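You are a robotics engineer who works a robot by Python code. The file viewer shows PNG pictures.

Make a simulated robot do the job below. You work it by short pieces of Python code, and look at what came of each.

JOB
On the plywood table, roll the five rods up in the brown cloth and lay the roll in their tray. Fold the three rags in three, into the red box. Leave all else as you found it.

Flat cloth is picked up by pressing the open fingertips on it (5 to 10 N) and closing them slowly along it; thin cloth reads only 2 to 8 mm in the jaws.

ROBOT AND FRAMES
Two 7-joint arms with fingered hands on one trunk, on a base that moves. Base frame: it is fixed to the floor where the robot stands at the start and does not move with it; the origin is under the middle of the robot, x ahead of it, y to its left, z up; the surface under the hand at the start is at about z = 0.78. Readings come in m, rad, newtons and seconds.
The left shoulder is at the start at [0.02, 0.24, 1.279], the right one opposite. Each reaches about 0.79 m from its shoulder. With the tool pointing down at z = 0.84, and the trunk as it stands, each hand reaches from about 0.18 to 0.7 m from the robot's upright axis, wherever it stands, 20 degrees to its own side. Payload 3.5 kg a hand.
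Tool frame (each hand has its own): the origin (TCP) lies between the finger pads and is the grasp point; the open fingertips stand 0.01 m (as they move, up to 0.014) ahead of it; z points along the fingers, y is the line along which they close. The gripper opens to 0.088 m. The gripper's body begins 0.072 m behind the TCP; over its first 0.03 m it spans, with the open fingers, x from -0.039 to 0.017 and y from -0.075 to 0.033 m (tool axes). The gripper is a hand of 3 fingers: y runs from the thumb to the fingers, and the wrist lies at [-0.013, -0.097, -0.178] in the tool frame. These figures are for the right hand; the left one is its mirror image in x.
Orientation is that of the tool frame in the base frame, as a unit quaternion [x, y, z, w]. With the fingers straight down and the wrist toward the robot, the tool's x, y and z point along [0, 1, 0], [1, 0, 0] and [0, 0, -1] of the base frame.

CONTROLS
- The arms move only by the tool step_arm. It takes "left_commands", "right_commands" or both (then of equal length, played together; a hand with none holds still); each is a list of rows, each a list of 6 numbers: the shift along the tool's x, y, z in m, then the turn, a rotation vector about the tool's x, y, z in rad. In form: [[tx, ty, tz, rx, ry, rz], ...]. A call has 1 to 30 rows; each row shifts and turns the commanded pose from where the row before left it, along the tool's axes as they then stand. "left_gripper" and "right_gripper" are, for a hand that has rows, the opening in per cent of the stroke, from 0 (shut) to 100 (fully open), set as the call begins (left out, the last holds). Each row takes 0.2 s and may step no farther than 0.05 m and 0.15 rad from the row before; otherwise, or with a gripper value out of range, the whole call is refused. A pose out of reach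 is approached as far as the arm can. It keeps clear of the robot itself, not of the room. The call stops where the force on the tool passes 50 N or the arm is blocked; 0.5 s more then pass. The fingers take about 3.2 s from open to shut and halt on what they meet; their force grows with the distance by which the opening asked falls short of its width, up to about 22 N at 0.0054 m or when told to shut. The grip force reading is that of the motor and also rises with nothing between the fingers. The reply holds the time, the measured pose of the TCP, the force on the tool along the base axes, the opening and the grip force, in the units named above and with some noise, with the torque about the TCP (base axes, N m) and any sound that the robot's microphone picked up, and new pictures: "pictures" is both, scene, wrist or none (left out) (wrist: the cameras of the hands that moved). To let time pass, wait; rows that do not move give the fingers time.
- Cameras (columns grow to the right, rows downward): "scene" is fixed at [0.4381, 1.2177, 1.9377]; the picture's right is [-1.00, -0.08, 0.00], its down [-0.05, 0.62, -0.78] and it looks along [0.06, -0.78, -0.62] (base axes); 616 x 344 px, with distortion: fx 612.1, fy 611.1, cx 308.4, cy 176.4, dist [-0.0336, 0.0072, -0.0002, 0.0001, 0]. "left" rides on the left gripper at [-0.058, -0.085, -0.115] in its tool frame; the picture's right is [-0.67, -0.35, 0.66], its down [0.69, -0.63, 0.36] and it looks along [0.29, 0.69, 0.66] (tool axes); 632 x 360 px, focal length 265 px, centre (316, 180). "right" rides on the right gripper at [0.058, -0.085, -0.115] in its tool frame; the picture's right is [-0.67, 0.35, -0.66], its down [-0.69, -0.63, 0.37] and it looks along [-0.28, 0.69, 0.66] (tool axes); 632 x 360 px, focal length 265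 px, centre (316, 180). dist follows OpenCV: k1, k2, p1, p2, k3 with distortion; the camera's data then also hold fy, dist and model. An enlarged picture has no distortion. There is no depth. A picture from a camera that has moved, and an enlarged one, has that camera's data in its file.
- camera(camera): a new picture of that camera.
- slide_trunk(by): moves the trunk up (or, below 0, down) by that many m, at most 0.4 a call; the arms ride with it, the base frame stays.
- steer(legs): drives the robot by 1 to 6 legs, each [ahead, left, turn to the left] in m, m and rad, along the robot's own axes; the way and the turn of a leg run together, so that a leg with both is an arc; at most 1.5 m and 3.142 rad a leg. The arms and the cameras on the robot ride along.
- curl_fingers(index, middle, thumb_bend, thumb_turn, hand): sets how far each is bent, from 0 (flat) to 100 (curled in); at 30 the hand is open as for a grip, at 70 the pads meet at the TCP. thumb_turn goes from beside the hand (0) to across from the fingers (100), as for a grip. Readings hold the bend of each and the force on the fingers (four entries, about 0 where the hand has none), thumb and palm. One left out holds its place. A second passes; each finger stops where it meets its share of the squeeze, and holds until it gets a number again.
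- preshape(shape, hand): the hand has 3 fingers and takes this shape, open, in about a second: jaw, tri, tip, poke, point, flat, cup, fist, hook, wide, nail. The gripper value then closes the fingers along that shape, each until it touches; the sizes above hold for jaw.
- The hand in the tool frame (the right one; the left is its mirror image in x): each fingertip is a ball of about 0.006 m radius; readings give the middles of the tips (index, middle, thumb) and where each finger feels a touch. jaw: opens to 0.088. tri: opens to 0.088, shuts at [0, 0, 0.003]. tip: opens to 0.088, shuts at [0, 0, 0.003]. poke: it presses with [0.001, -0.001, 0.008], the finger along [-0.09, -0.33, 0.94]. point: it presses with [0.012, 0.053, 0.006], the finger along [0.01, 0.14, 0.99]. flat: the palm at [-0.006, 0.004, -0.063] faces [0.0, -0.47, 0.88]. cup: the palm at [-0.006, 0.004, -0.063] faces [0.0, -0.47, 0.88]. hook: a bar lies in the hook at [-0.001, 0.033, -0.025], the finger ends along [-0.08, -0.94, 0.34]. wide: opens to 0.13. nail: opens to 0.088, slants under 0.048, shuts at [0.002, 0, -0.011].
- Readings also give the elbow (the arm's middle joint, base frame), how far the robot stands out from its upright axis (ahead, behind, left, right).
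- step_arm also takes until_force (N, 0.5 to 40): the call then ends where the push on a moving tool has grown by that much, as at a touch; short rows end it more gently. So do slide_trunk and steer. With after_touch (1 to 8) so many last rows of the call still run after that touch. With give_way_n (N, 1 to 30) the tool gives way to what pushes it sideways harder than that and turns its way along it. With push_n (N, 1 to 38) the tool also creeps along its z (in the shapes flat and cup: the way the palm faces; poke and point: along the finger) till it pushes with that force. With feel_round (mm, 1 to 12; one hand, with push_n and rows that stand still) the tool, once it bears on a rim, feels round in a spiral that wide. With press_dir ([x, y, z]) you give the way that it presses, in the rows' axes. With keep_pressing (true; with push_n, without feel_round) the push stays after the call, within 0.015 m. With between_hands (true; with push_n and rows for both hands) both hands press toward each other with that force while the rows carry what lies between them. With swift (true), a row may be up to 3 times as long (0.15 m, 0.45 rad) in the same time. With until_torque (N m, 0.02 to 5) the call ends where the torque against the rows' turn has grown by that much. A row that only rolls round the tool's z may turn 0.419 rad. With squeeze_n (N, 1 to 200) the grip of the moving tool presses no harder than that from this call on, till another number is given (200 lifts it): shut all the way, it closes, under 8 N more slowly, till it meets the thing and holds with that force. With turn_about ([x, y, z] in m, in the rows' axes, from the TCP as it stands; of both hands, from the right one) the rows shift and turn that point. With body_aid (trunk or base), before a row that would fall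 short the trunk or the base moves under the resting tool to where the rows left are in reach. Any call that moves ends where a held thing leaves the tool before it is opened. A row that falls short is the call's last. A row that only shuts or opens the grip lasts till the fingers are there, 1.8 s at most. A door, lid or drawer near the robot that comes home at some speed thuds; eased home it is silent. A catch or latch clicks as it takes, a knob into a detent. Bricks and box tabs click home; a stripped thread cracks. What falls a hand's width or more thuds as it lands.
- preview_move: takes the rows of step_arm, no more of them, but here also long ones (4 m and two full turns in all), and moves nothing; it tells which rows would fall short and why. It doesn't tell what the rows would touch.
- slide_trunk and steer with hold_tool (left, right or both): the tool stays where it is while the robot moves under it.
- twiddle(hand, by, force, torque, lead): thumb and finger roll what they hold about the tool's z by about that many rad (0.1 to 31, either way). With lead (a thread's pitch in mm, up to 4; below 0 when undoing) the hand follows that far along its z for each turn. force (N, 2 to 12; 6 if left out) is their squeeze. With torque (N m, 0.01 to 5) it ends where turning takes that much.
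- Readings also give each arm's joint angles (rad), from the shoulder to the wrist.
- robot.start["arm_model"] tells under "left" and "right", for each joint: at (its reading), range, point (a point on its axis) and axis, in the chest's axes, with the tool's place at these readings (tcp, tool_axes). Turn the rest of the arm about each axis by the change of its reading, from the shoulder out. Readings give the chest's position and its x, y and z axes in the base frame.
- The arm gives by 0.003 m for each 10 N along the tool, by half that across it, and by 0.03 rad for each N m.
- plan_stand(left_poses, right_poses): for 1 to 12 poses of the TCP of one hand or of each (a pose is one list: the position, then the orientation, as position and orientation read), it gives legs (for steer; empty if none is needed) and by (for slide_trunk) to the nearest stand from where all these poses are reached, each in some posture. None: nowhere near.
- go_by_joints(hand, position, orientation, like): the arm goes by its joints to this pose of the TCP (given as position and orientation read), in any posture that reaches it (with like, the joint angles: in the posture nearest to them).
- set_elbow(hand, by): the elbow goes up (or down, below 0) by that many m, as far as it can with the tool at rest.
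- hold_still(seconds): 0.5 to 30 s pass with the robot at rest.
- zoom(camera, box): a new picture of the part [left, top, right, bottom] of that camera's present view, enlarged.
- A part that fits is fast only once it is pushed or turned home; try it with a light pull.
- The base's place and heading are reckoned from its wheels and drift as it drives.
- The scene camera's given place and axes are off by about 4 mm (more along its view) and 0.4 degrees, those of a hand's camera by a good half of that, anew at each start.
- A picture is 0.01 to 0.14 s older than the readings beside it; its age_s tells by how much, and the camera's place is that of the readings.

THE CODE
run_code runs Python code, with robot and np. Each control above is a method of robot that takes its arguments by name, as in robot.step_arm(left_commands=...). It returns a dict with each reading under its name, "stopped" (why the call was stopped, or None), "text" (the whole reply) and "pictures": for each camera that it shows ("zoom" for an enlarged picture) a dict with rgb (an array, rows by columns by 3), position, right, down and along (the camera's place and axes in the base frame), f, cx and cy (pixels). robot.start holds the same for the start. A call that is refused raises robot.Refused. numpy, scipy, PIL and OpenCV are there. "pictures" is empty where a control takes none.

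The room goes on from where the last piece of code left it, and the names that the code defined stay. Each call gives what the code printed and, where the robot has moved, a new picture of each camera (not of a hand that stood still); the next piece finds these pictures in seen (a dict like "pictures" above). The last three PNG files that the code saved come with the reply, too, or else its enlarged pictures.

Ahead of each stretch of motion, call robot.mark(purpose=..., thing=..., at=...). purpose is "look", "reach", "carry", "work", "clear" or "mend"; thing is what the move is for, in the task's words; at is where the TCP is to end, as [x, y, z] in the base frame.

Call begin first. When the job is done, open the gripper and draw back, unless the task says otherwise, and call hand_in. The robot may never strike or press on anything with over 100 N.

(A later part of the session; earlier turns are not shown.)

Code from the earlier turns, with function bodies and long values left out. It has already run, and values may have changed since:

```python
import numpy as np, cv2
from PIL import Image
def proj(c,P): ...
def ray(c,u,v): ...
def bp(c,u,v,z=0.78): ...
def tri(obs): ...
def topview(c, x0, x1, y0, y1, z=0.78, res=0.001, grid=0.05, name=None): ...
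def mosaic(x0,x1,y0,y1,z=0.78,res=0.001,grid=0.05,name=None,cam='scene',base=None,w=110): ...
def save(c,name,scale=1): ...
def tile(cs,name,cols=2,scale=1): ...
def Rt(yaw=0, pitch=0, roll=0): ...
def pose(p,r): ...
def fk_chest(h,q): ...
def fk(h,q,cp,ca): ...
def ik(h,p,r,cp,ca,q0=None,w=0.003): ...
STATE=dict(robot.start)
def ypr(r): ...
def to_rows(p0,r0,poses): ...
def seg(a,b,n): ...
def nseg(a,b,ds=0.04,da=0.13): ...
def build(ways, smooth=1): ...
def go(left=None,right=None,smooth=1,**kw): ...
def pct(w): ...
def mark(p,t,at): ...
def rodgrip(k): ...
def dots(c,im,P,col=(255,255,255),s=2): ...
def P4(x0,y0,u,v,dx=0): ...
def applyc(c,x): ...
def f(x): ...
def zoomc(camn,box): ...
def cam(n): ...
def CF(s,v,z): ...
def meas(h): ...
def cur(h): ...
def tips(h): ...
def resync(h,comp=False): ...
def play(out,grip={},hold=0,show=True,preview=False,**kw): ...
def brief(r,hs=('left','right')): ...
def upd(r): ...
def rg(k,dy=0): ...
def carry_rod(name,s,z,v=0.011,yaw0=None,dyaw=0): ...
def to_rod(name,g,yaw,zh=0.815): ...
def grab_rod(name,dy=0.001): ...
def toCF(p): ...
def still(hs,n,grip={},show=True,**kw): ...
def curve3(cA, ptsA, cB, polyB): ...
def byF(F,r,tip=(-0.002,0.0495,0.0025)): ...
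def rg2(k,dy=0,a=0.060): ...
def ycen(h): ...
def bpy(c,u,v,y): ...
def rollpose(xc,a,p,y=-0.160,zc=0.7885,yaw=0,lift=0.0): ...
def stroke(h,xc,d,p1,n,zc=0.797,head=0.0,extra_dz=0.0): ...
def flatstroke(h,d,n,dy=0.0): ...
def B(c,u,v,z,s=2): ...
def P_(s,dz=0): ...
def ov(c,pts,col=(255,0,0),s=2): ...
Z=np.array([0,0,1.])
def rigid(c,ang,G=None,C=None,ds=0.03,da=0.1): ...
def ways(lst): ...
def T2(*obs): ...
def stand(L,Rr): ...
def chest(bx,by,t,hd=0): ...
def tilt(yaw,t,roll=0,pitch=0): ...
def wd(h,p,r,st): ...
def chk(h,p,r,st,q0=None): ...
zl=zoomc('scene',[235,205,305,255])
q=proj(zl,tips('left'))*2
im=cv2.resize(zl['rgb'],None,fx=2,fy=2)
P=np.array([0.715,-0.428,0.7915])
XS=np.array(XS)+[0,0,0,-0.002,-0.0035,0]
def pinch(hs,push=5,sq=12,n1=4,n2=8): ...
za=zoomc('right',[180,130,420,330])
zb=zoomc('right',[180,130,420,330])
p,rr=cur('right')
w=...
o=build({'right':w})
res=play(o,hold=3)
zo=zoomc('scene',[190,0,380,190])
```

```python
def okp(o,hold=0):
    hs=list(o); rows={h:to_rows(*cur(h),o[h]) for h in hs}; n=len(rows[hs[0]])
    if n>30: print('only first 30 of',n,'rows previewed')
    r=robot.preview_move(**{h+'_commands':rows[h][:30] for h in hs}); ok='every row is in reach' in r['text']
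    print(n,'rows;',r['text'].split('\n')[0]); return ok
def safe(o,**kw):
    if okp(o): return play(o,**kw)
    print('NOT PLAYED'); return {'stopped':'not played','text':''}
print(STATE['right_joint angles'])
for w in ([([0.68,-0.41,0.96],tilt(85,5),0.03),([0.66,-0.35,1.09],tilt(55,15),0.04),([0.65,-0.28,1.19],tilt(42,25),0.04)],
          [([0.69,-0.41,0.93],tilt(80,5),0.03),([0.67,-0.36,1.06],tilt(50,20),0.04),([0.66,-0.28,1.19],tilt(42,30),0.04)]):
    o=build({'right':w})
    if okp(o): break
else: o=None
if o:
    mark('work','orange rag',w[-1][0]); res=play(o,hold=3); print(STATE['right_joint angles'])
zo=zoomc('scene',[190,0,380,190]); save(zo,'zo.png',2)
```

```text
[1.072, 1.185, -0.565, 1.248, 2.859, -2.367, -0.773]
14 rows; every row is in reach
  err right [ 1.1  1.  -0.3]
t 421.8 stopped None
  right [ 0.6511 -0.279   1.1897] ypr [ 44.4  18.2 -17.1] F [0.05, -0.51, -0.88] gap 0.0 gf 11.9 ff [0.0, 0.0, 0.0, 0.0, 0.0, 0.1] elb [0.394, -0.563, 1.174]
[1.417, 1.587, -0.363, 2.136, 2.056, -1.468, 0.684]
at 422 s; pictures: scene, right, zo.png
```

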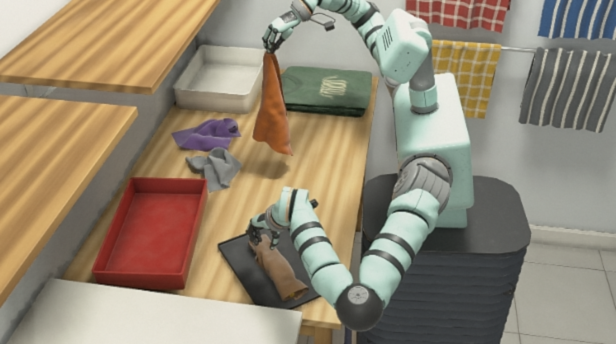

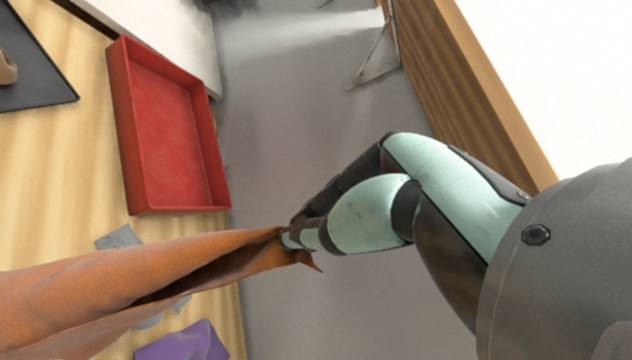

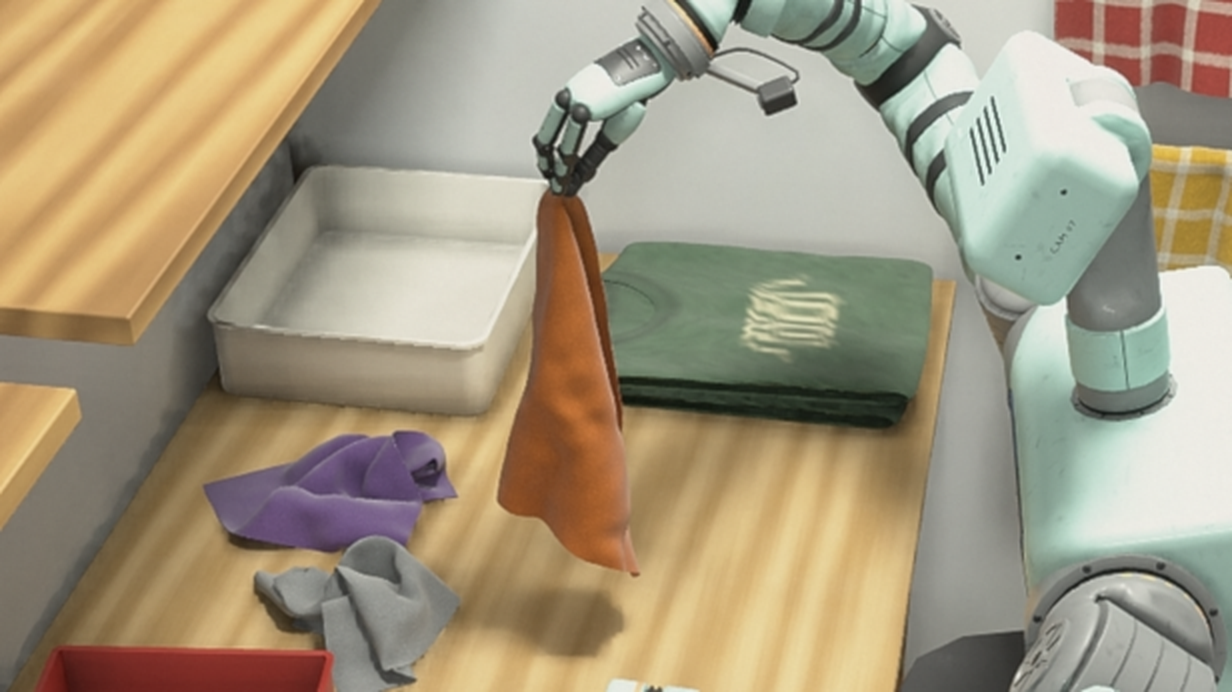

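```python
z1=zoomc('scene',[235,95,315,165]); save(z1,'z1.png',2)
z2=zoomc('scene',[235,40,315,110]); save(z2,'z2.png',2)
z3=zoomc('right',[0,200,330,360]); save(z3,'z3.png',2)
print(bpy(z1,712/2,610/2,-0.27))
```

```text
[ 0.619  -0.27    0.8422]
at 426 s; pictures: z1.png, z2.png, z3.png
```

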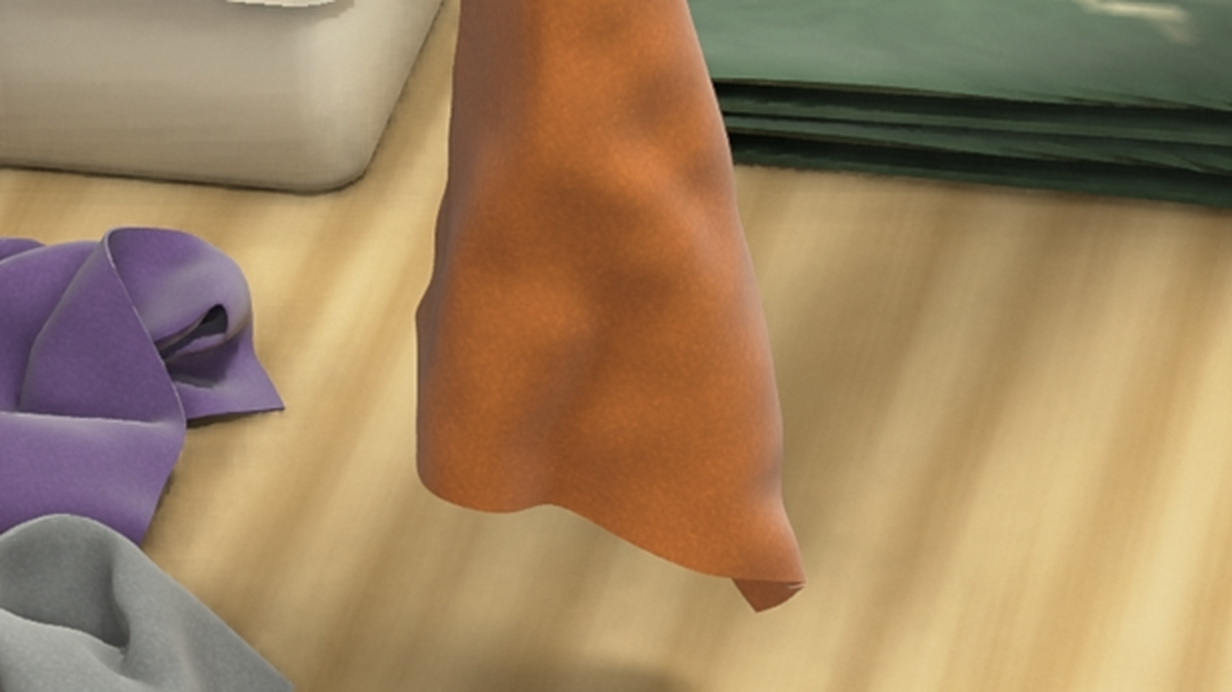

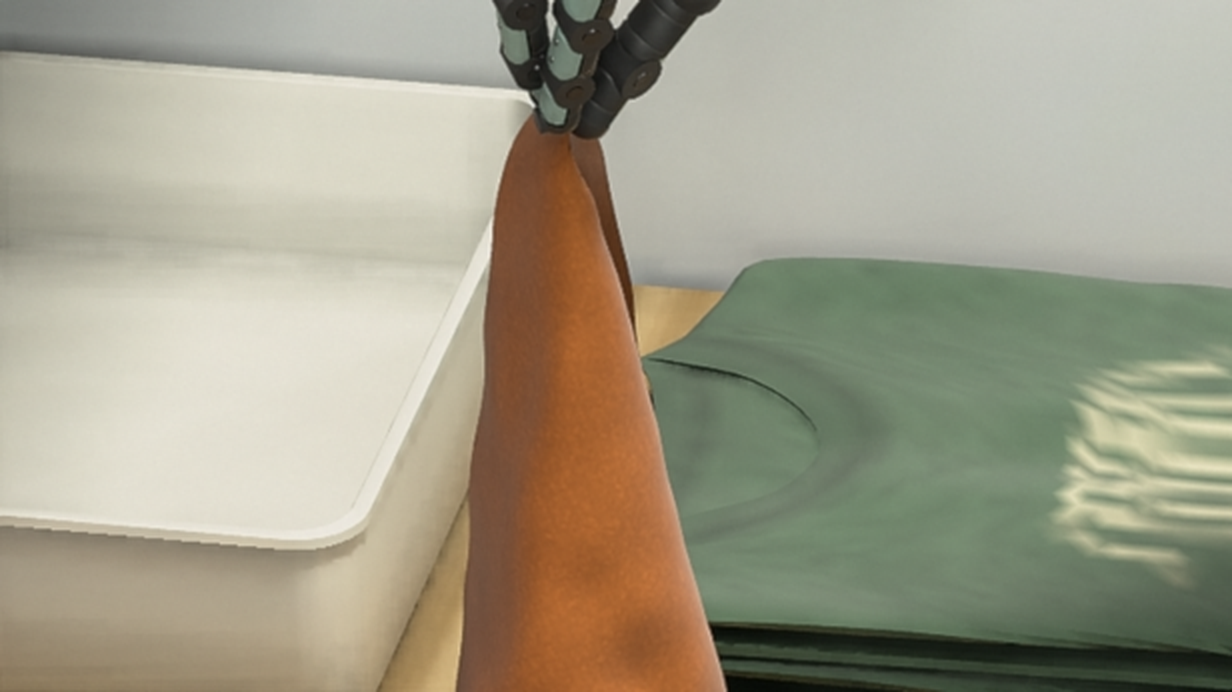

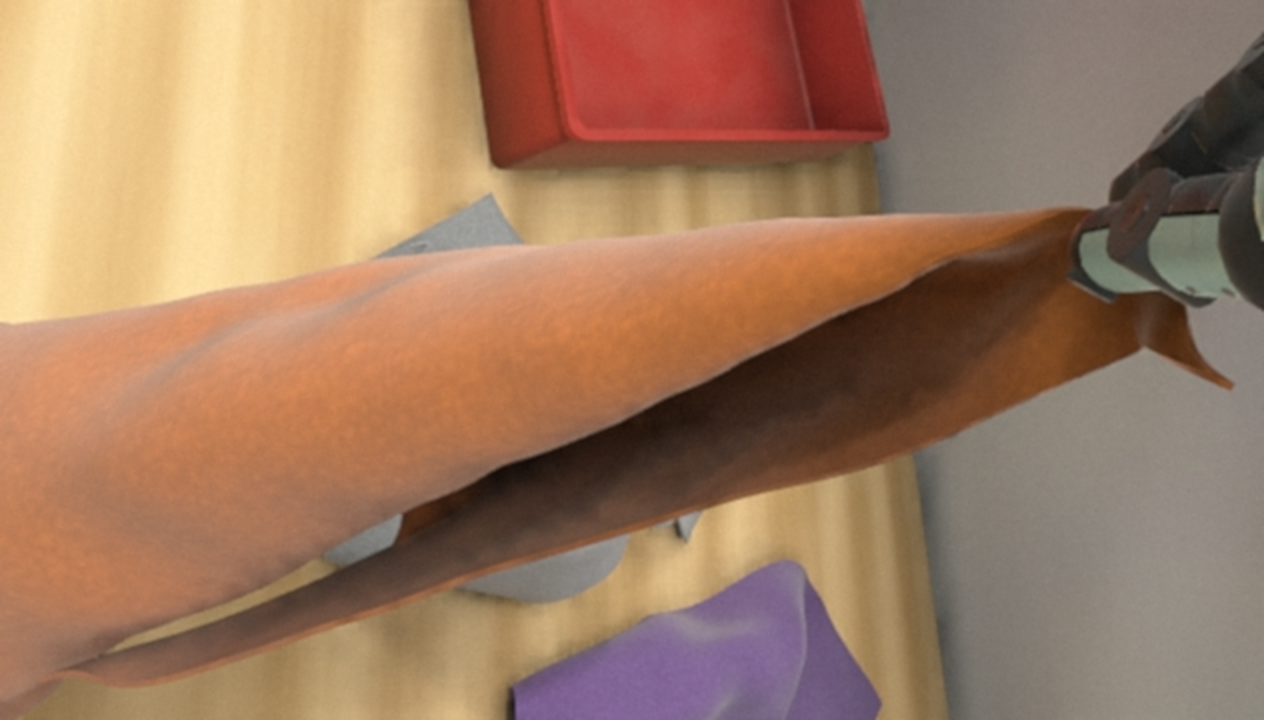

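```python
wr=[([0.655,-0.15,1.165],tilt(88,20),0.03,0.09)]; wl=[([0.71,0.085,0.875],Rt(-80,0,0),0.03,0.09)]
o=build({'left':wl,'right':wr})
mark('reach','second corner of the orange rag',wl[-1][0])
res=safe(o,hold=8); print(STATE['right_joint angles'])
z1=zoomc('scene',[200,55,340,195]); save(z1,'z1.png',2)
save(cam('left'),'l.png',2)
```

```text
10 rows; every row is in reach
  err left [ 0.9  0.2 -1. ]
  err right [ 1.2  1.2 -0.6]
t 429.7 stopped None
  left [0.7109 0.0852 0.874 ] ypr [-80.1   0.1   0.1] F [-0.46, -0.89, 0.59] gap 0.0278 gf 0.1 ff [0.0, 0.1, 0.0, 0.0, 0.1, 0.0] elb [0.489, 0.365, 0.994]
  right [ 0.6562 -0.1488  1.1644] ypr [ 87.9   0.5 -19.8] F [0.23, -0.18, -0.68] gap 0.0 gf 11.5 ff [0.0, 0.1, 0.1, 0.1, 0.0, 0.0] elb [0.523, -0.461, 1.163]
[1.7, 1.052, -0.588, 1.852, 2.353, -1.778, 0.208]
at 431 s; pictures: scene, right, left, z1.png, l.png
```

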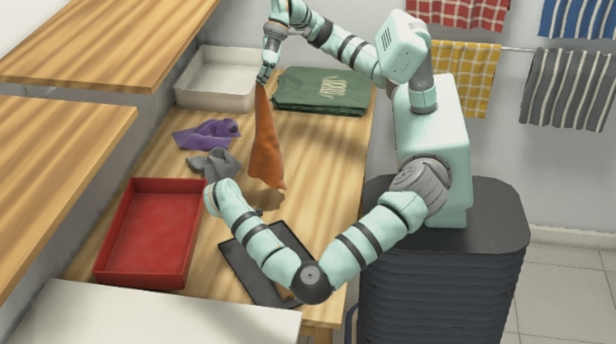

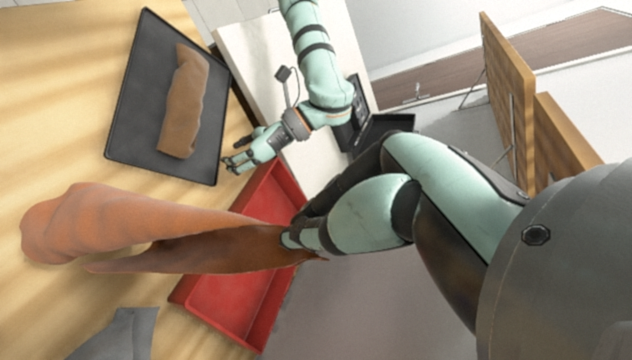

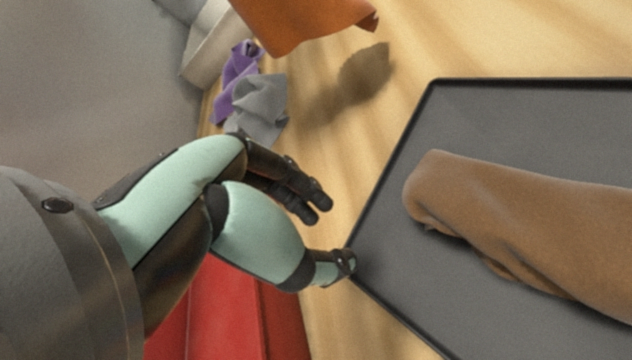

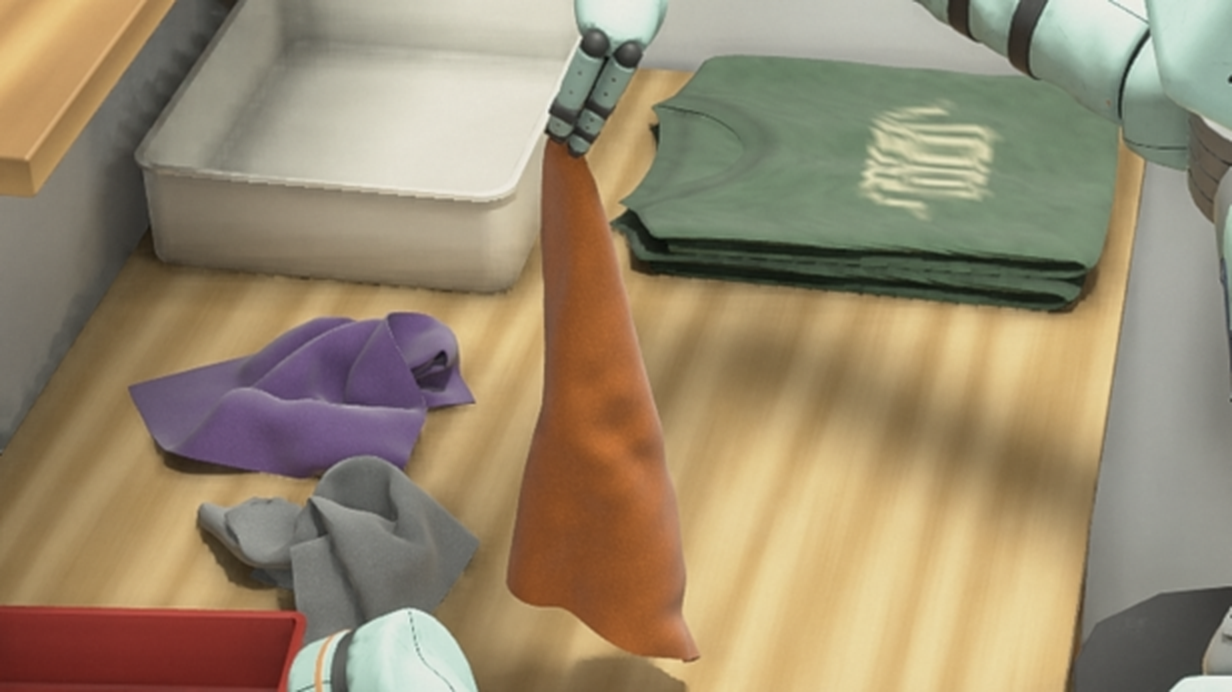

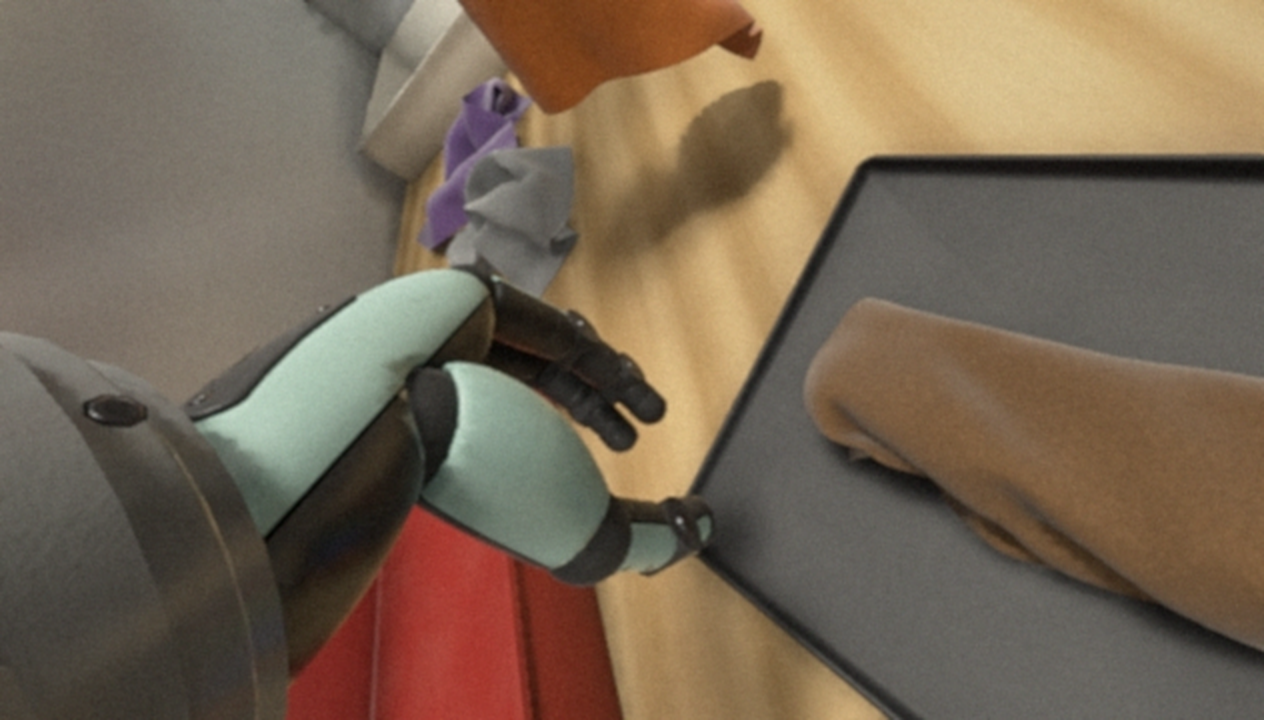

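```python
z3=zoomc('right',[0,165,210,300]); save(z3,'z3.png',2)
z2=zoomc('left',[215,0,395,100]); save(z2,'z2.png',2)
z1=zoomc('scene',[230,135,305,195]); save(z1,'z1.png',2)
```

```text
at 435 s; pictures: z3.png, z2.png, z1.png
```

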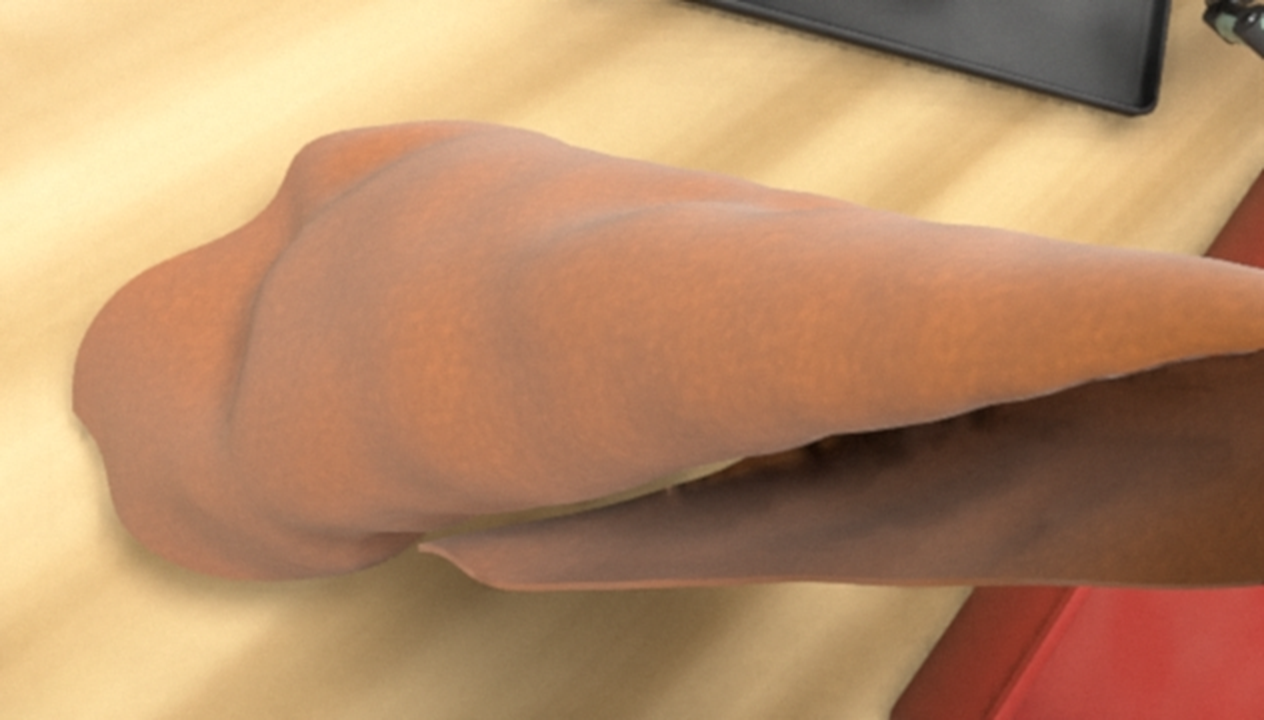

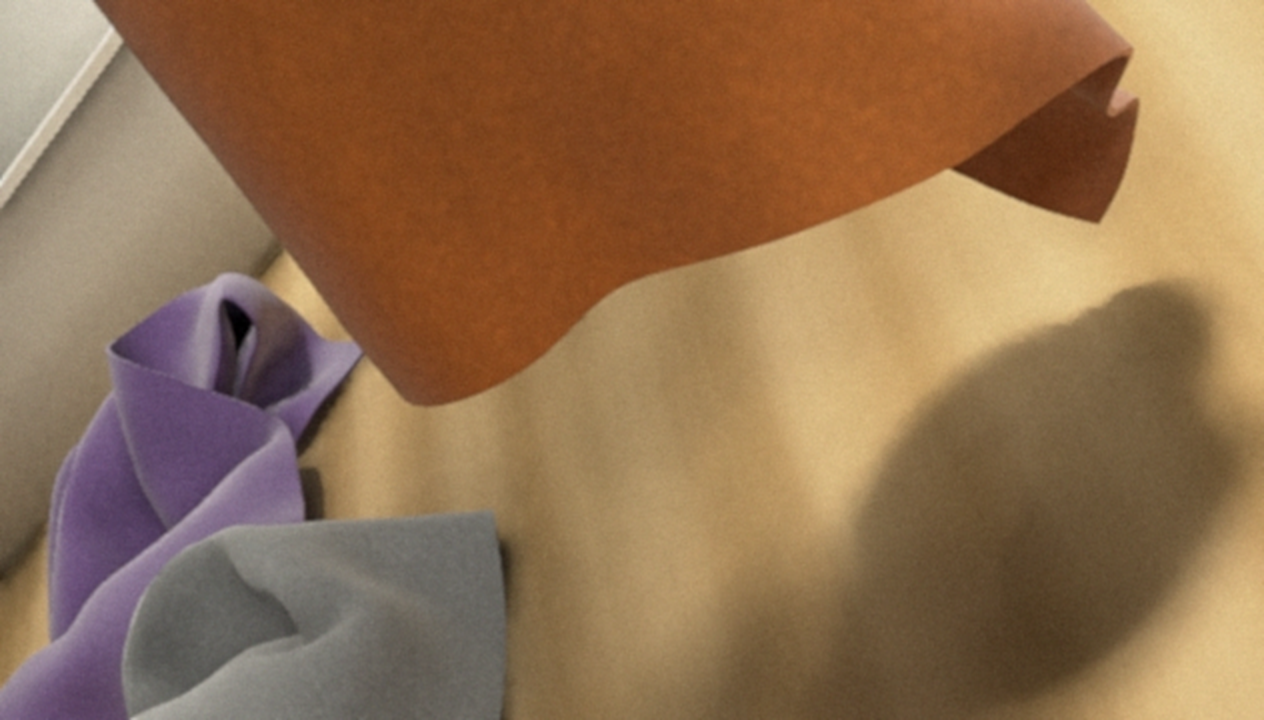

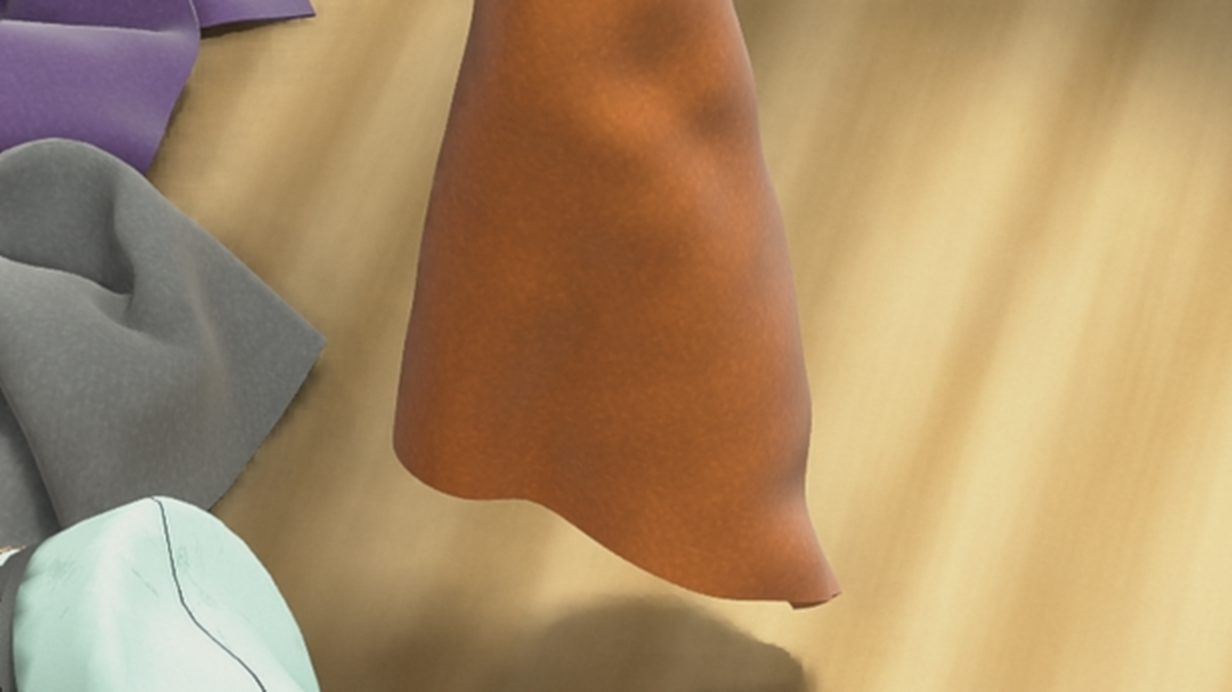

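```python
w=[([0.64,-0.17,1.16],tilt(20,10),0.03,0.11),([0.605,-0.175,1.15],tilt(-35,0),0.02,0.10)]
o=build({'right':w})
mark('work','orange rag',[0.75,-0.32,0.91])
res=safe(o,hold=5); print(STATE['right_joint angles'])
z1=zoomc('scene',[200,55,360,205]); save(z1,'z1.png',2)
z2=zoomc('left',[215,0,435,130]); save(z2,'z2.png',2)
save(cam('right'),'r.png',2)
```

```text
21 rows; every row is in reach
  err right [ 0.9  1.  -1.2]
t 441.1 stopped None
  right [ 0.6059 -0.174   1.1488] ypr [-35.3   0.2  -0.4] F [0.14, -0.29, -0.65] gap 0.0 gf 11.6 ff [0.1, 0.0, 0.1, 0.0, 0.0, 0.0] elb [0.448, -0.408, 1.334]
[2.588, 1.066, -1.607, 2.035, 2.581, -2.201, 2.766]
at 443 s; pictures: scene, right, z1.png, z2.png, r.png
```

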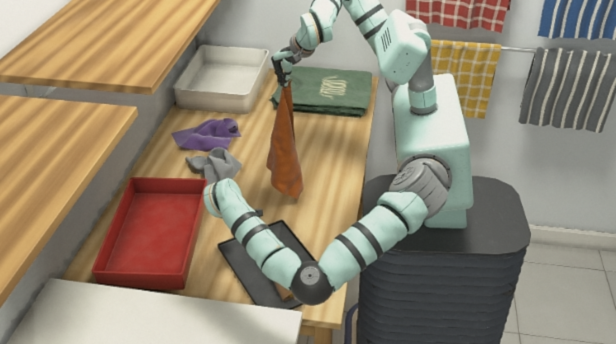

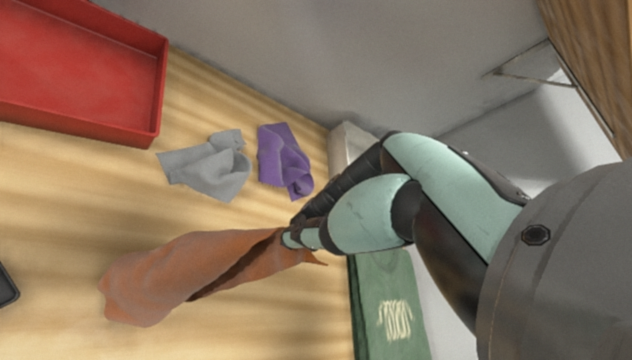

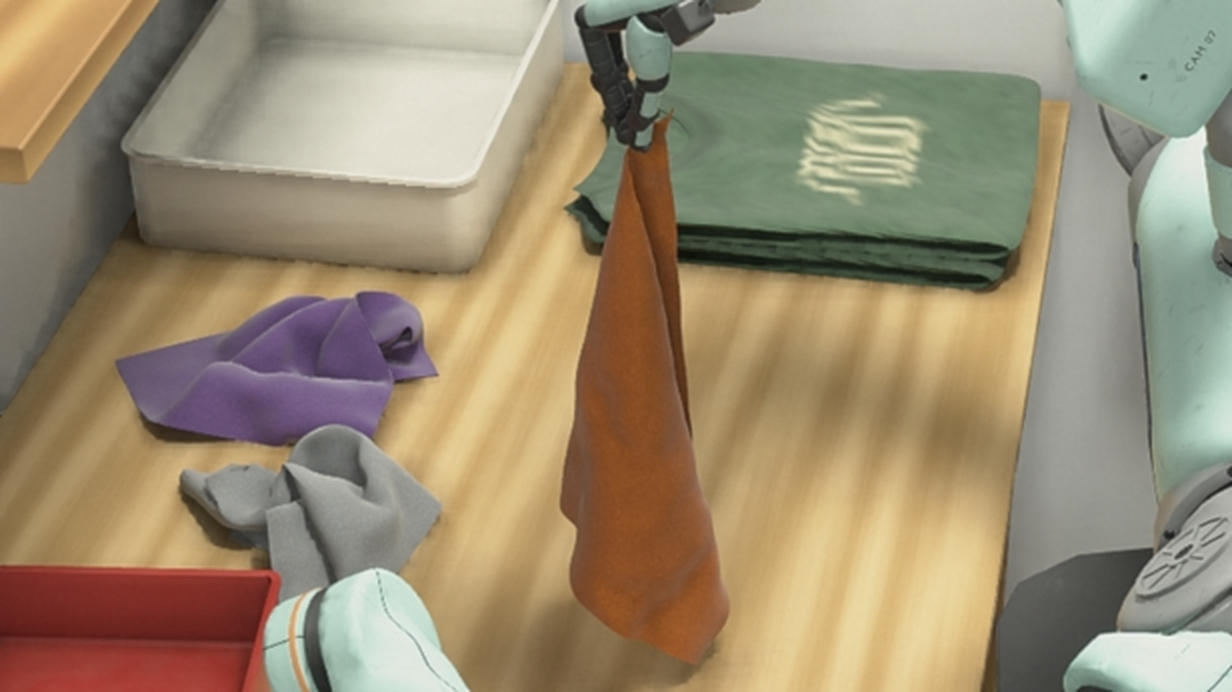

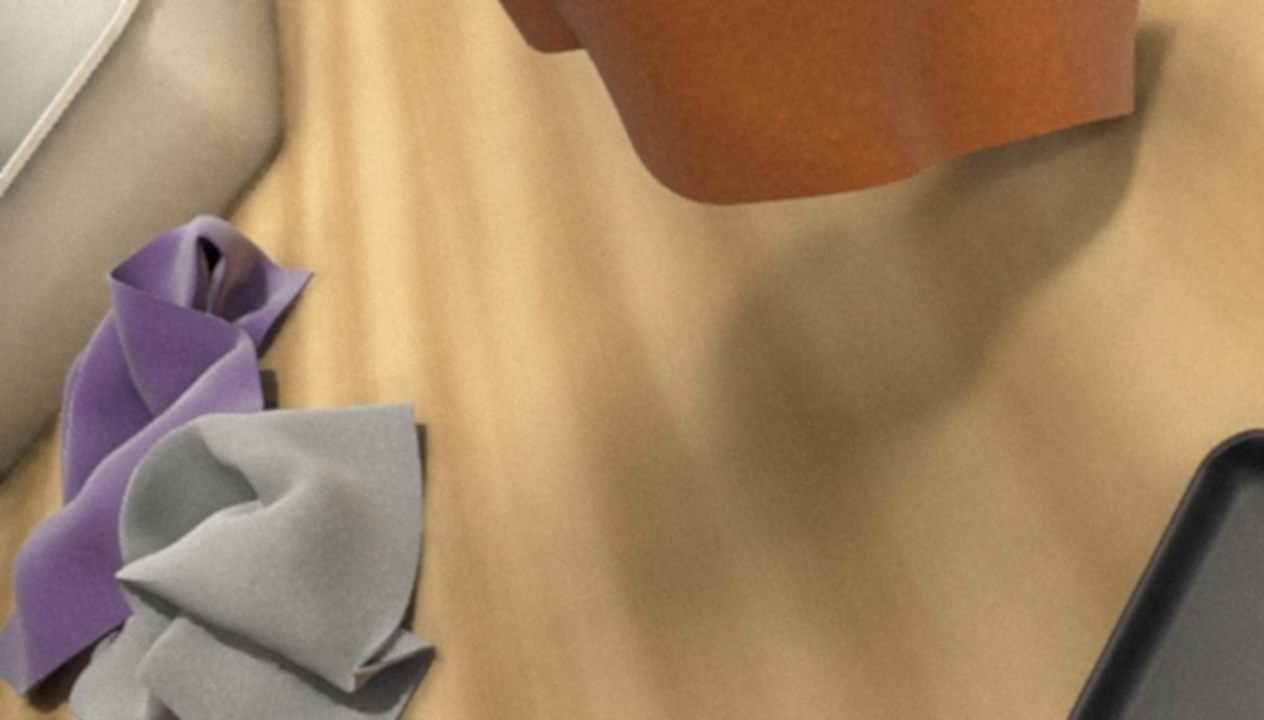

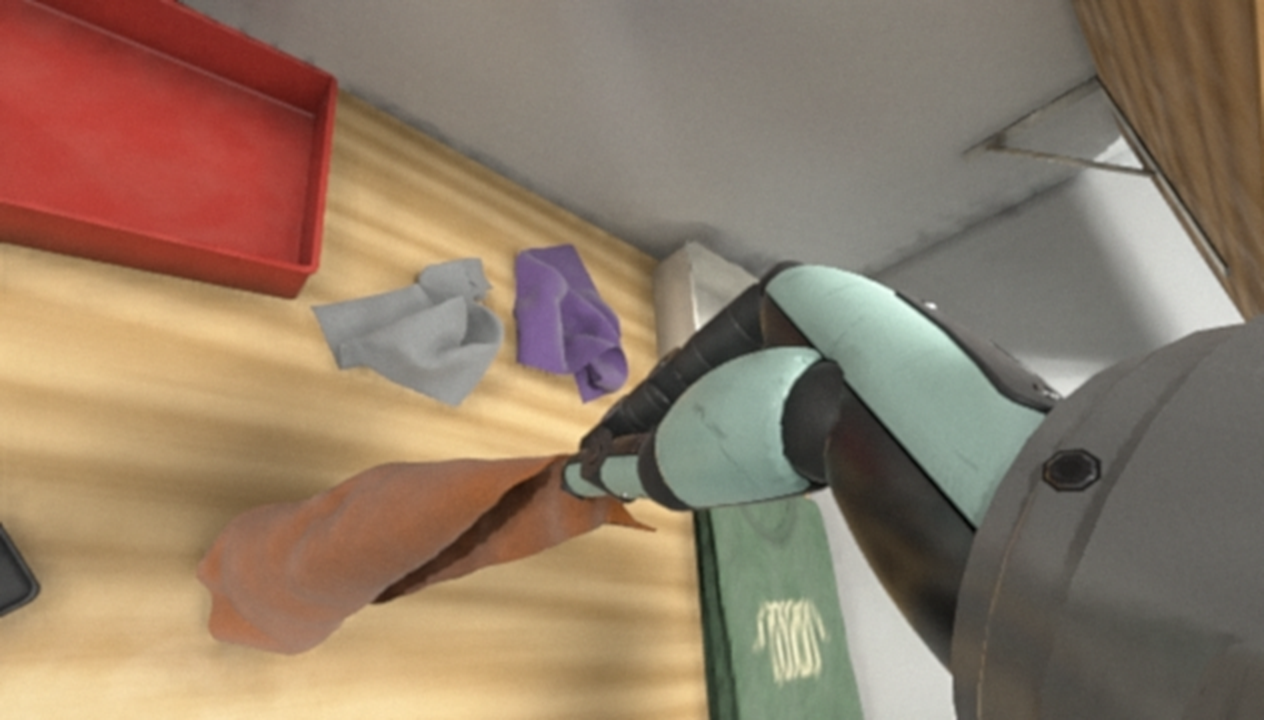

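```python
print(T2((z1,697,663),(z2,1133,110)))
print(T2((z1,575,590),(z2,690,200)), T2((z1,562,505),(z2,540,50)))
z1=zoomc('scene',[250,135,325,205]); save(z1,'z1.png',2)
z3=zoomc('right',[80,200,330,345]); save(z3,'z3.png',2)
```

```text
(array([ 0.5705, -0.167 ,  0.7644]), array([0.0011, 0.0011]))
(array([ 0.6495, -0.1604,  0.8272]), array([0.0025, 0.0025])) (array([ 0.6593, -0.2094,  0.855 ]), array([0.0017, 0.0017]))
at 443 s; pictures: z1.png, z3.png
```

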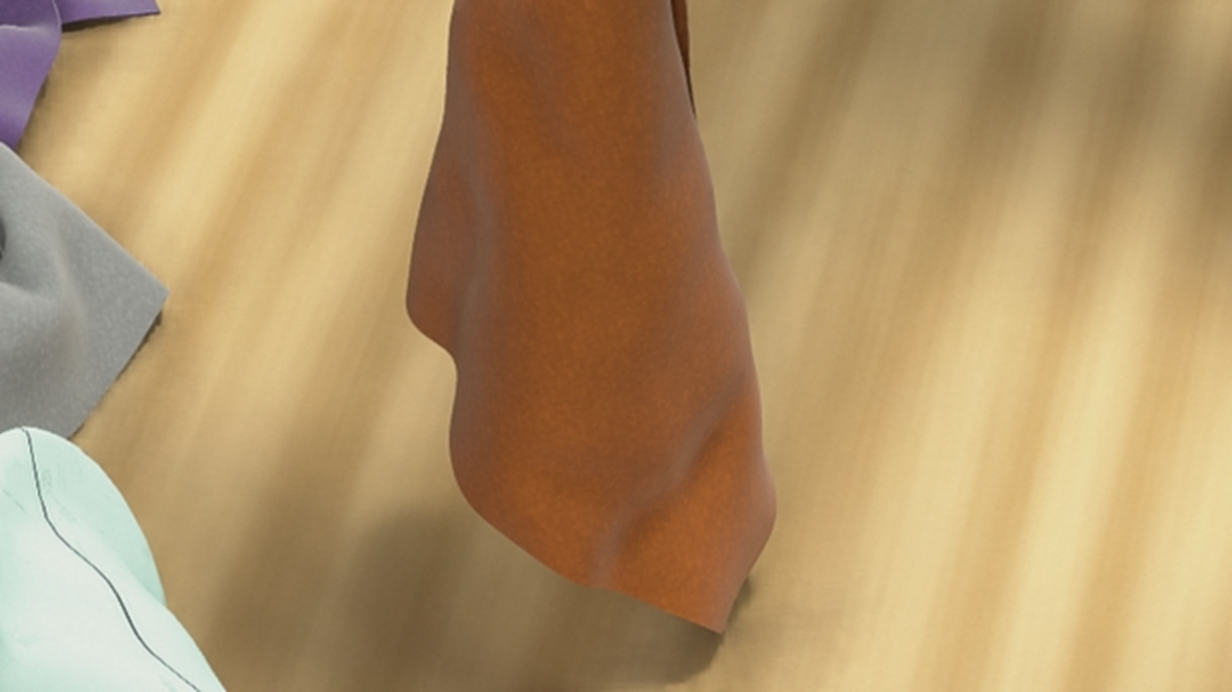

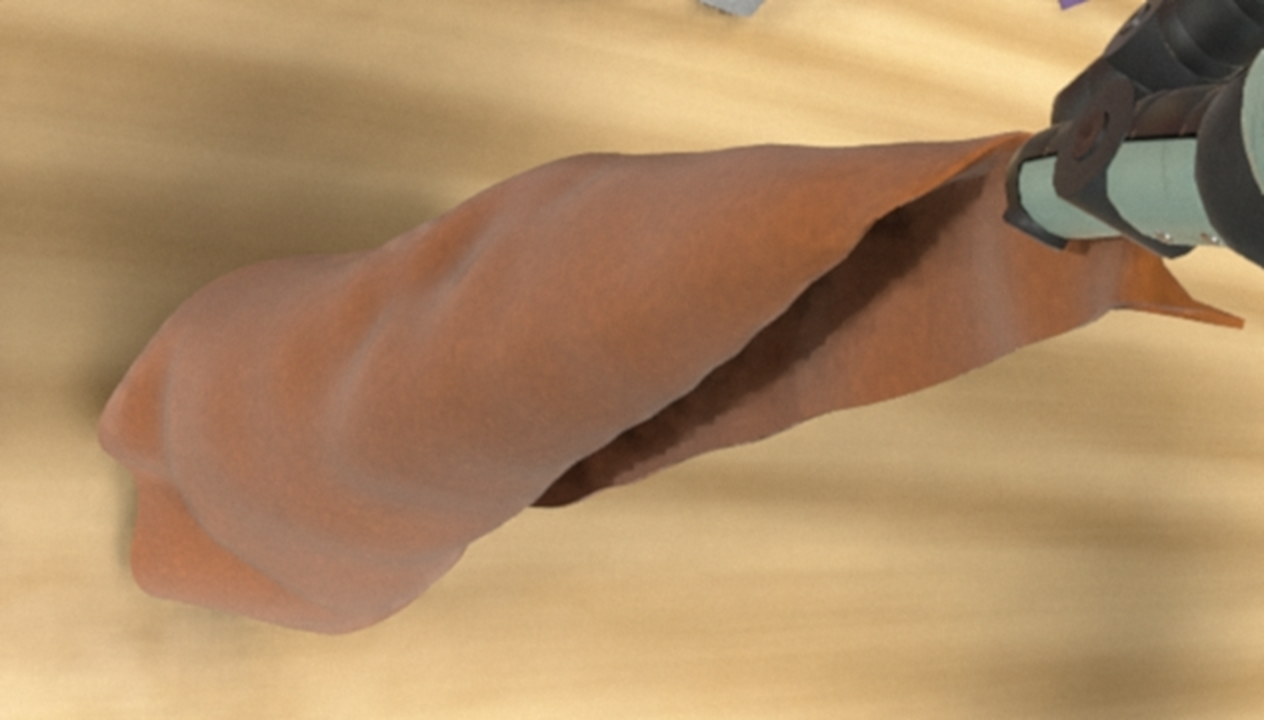

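```python
w=[([0.61,-0.17,1.195],tilt(-35,3),0.015)]
o=build({'right':w})
o2=build({'right':w+[([0.615,-0.175,1.15],tilt(-35,0),0.03),([0.76,-0.30,0.92],tilt(-30,0),0.03)]}); okp(o2)
res=safe(o,hold=8); print(STATE['right_joint angles'])
z1=zoomc('scene',[230,55,350,205]); save(z1,'z1.png',2)
z2=zoomc('left',[215,0,435,130]); save(z2,'z2.png',2)
save(cam('right'),'r.png',2)
```

```text
16 rows; every row is in reach
4 rows; every row is in reach
  err right [ 0.7  1.2 -1. ]
t 445.1 stopped None
  right [ 0.6107 -0.1688  1.194 ] ypr [-35.6   2.5   1.4] F [-0.35, -0.69, -0.28] gap 0.0 gf 11.6 ff [0.0, 0.0, 0.0, 0.0, 0.0, 0.1] elb [0.433, -0.398, 1.35]
[2.679, 1.045, -1.623, 1.923, 2.632, -2.257, 2.726]
at 445 s; pictures: scene, right, z1.png, z2.png, r.png
```

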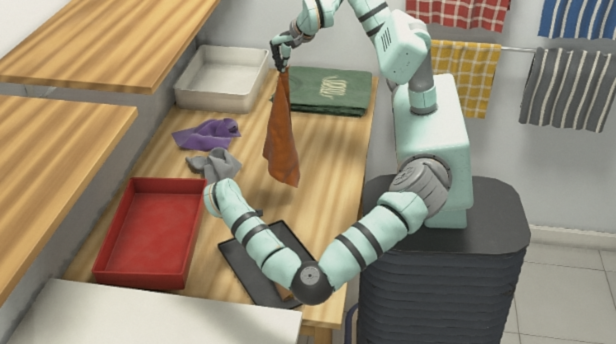

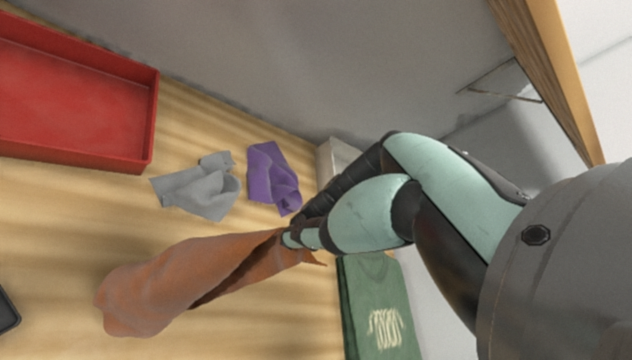

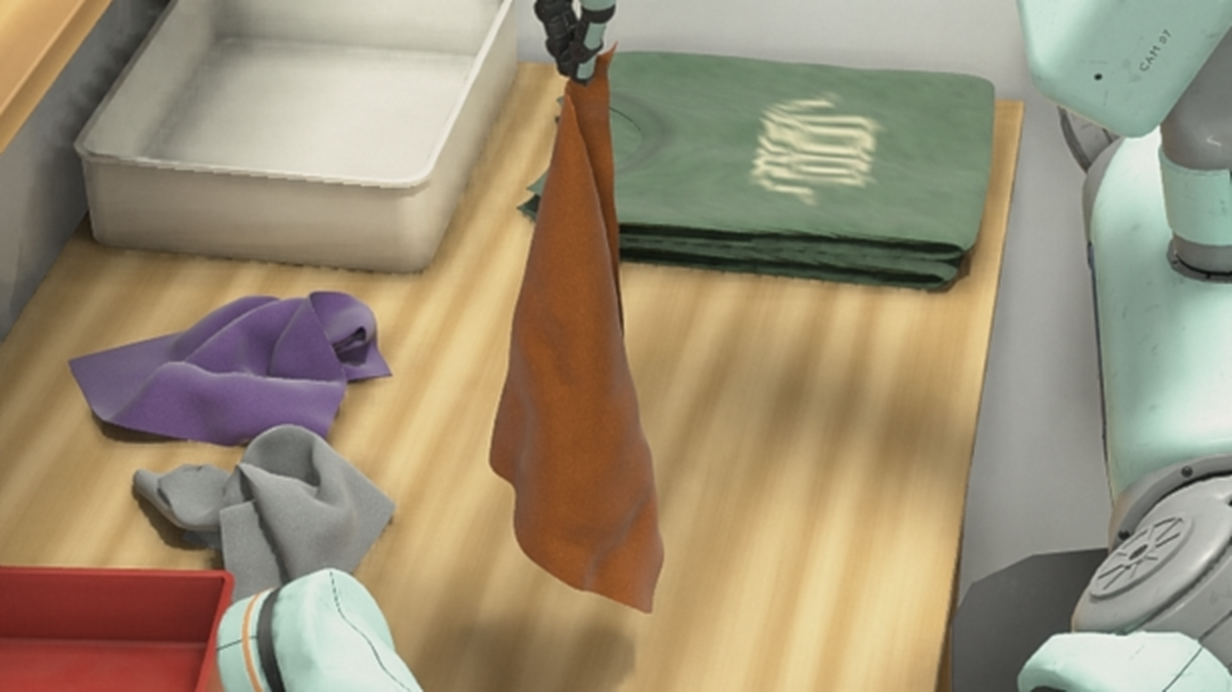

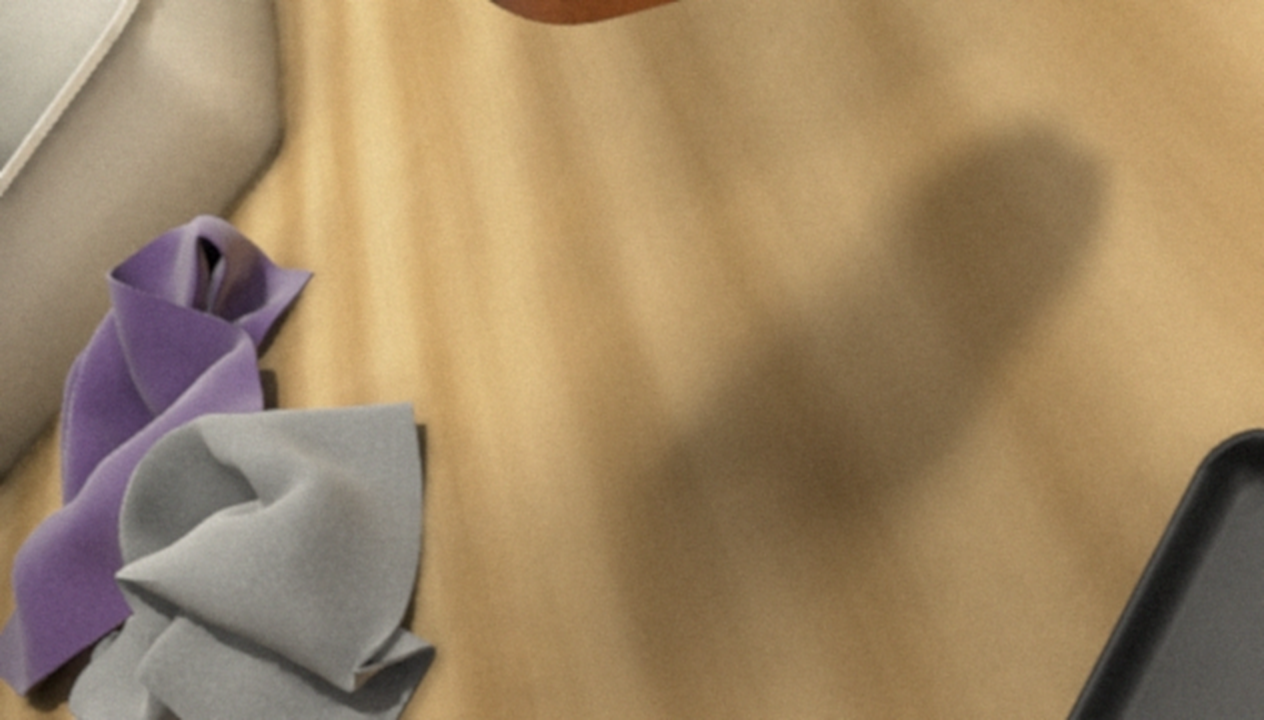

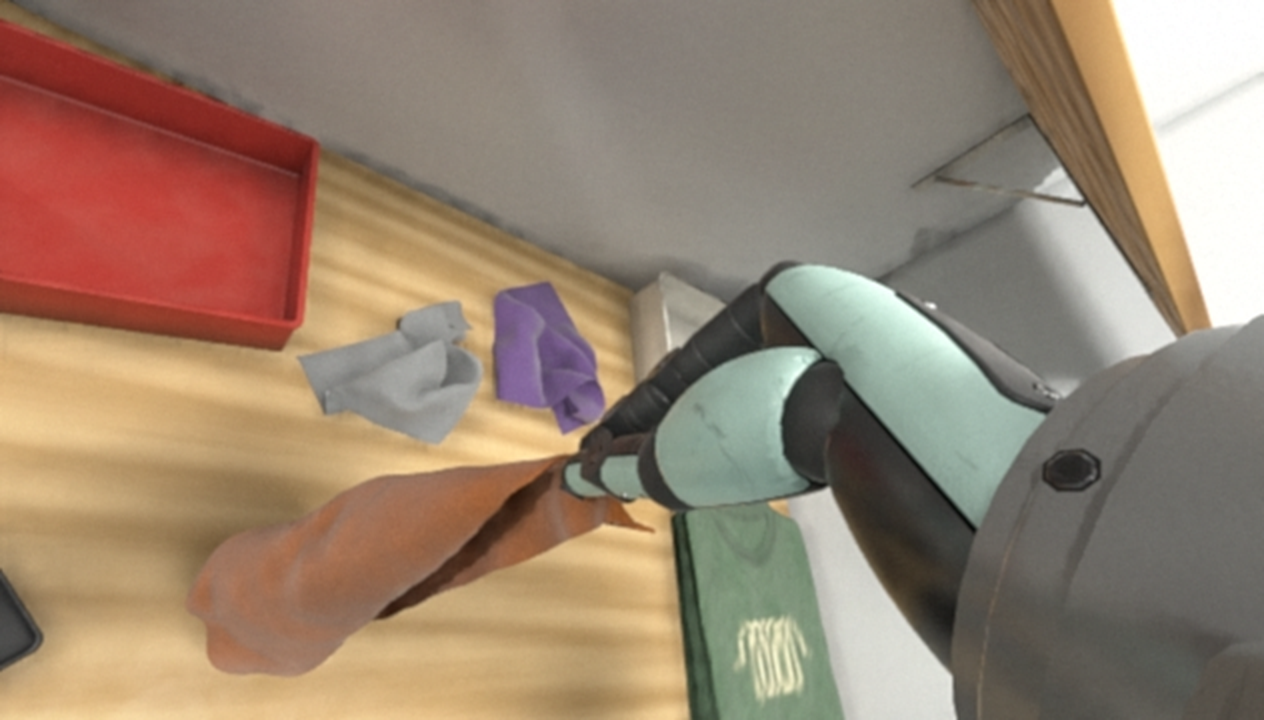

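```python
w=[([0.535,-0.345,1.19],tilt(-30,0),0.025),([0.535,-0.345,1.155],tilt(-28,0),0.015),([0.60,-0.305,1.075],tilt(-20,0),0.02),([0.755,-0.205,0.915],tilt(-5,5),0.022)]
o=build({'right':w})
mark('work','orange rag',w[-1][0])
res=safe(o,hold=2); print(STATE['right_joint angles'])
z1=zoomc('scene',[215,110,355,205]); save(z1,'z1.png',2)
z2=zoomc('left',[215,0,455,130]); save(z2,'z2.png',2)
save(cam('right'),'r.png',2)
```

```text
29 rows; every row is in reach
  err right [-0.1 -1.7 -1.2]
t 451.9 stopped None
  right [ 0.7549 -0.2067  0.9138] ypr [-5.6  4.9  0.2] F [0.46, -0.26, -0.43] gap 0.0 gf 11.9 ff [0.1, 0.0, 0.0, 0.1, 0.0, 0.0] elb [0.523, -0.459, 1.171]
[1.841, 1.094, -1.639, 1.991, 1.319, -1.398, 2.021]
at 452 s; pictures: scene, right, z1.png, z2.png, r.png
```

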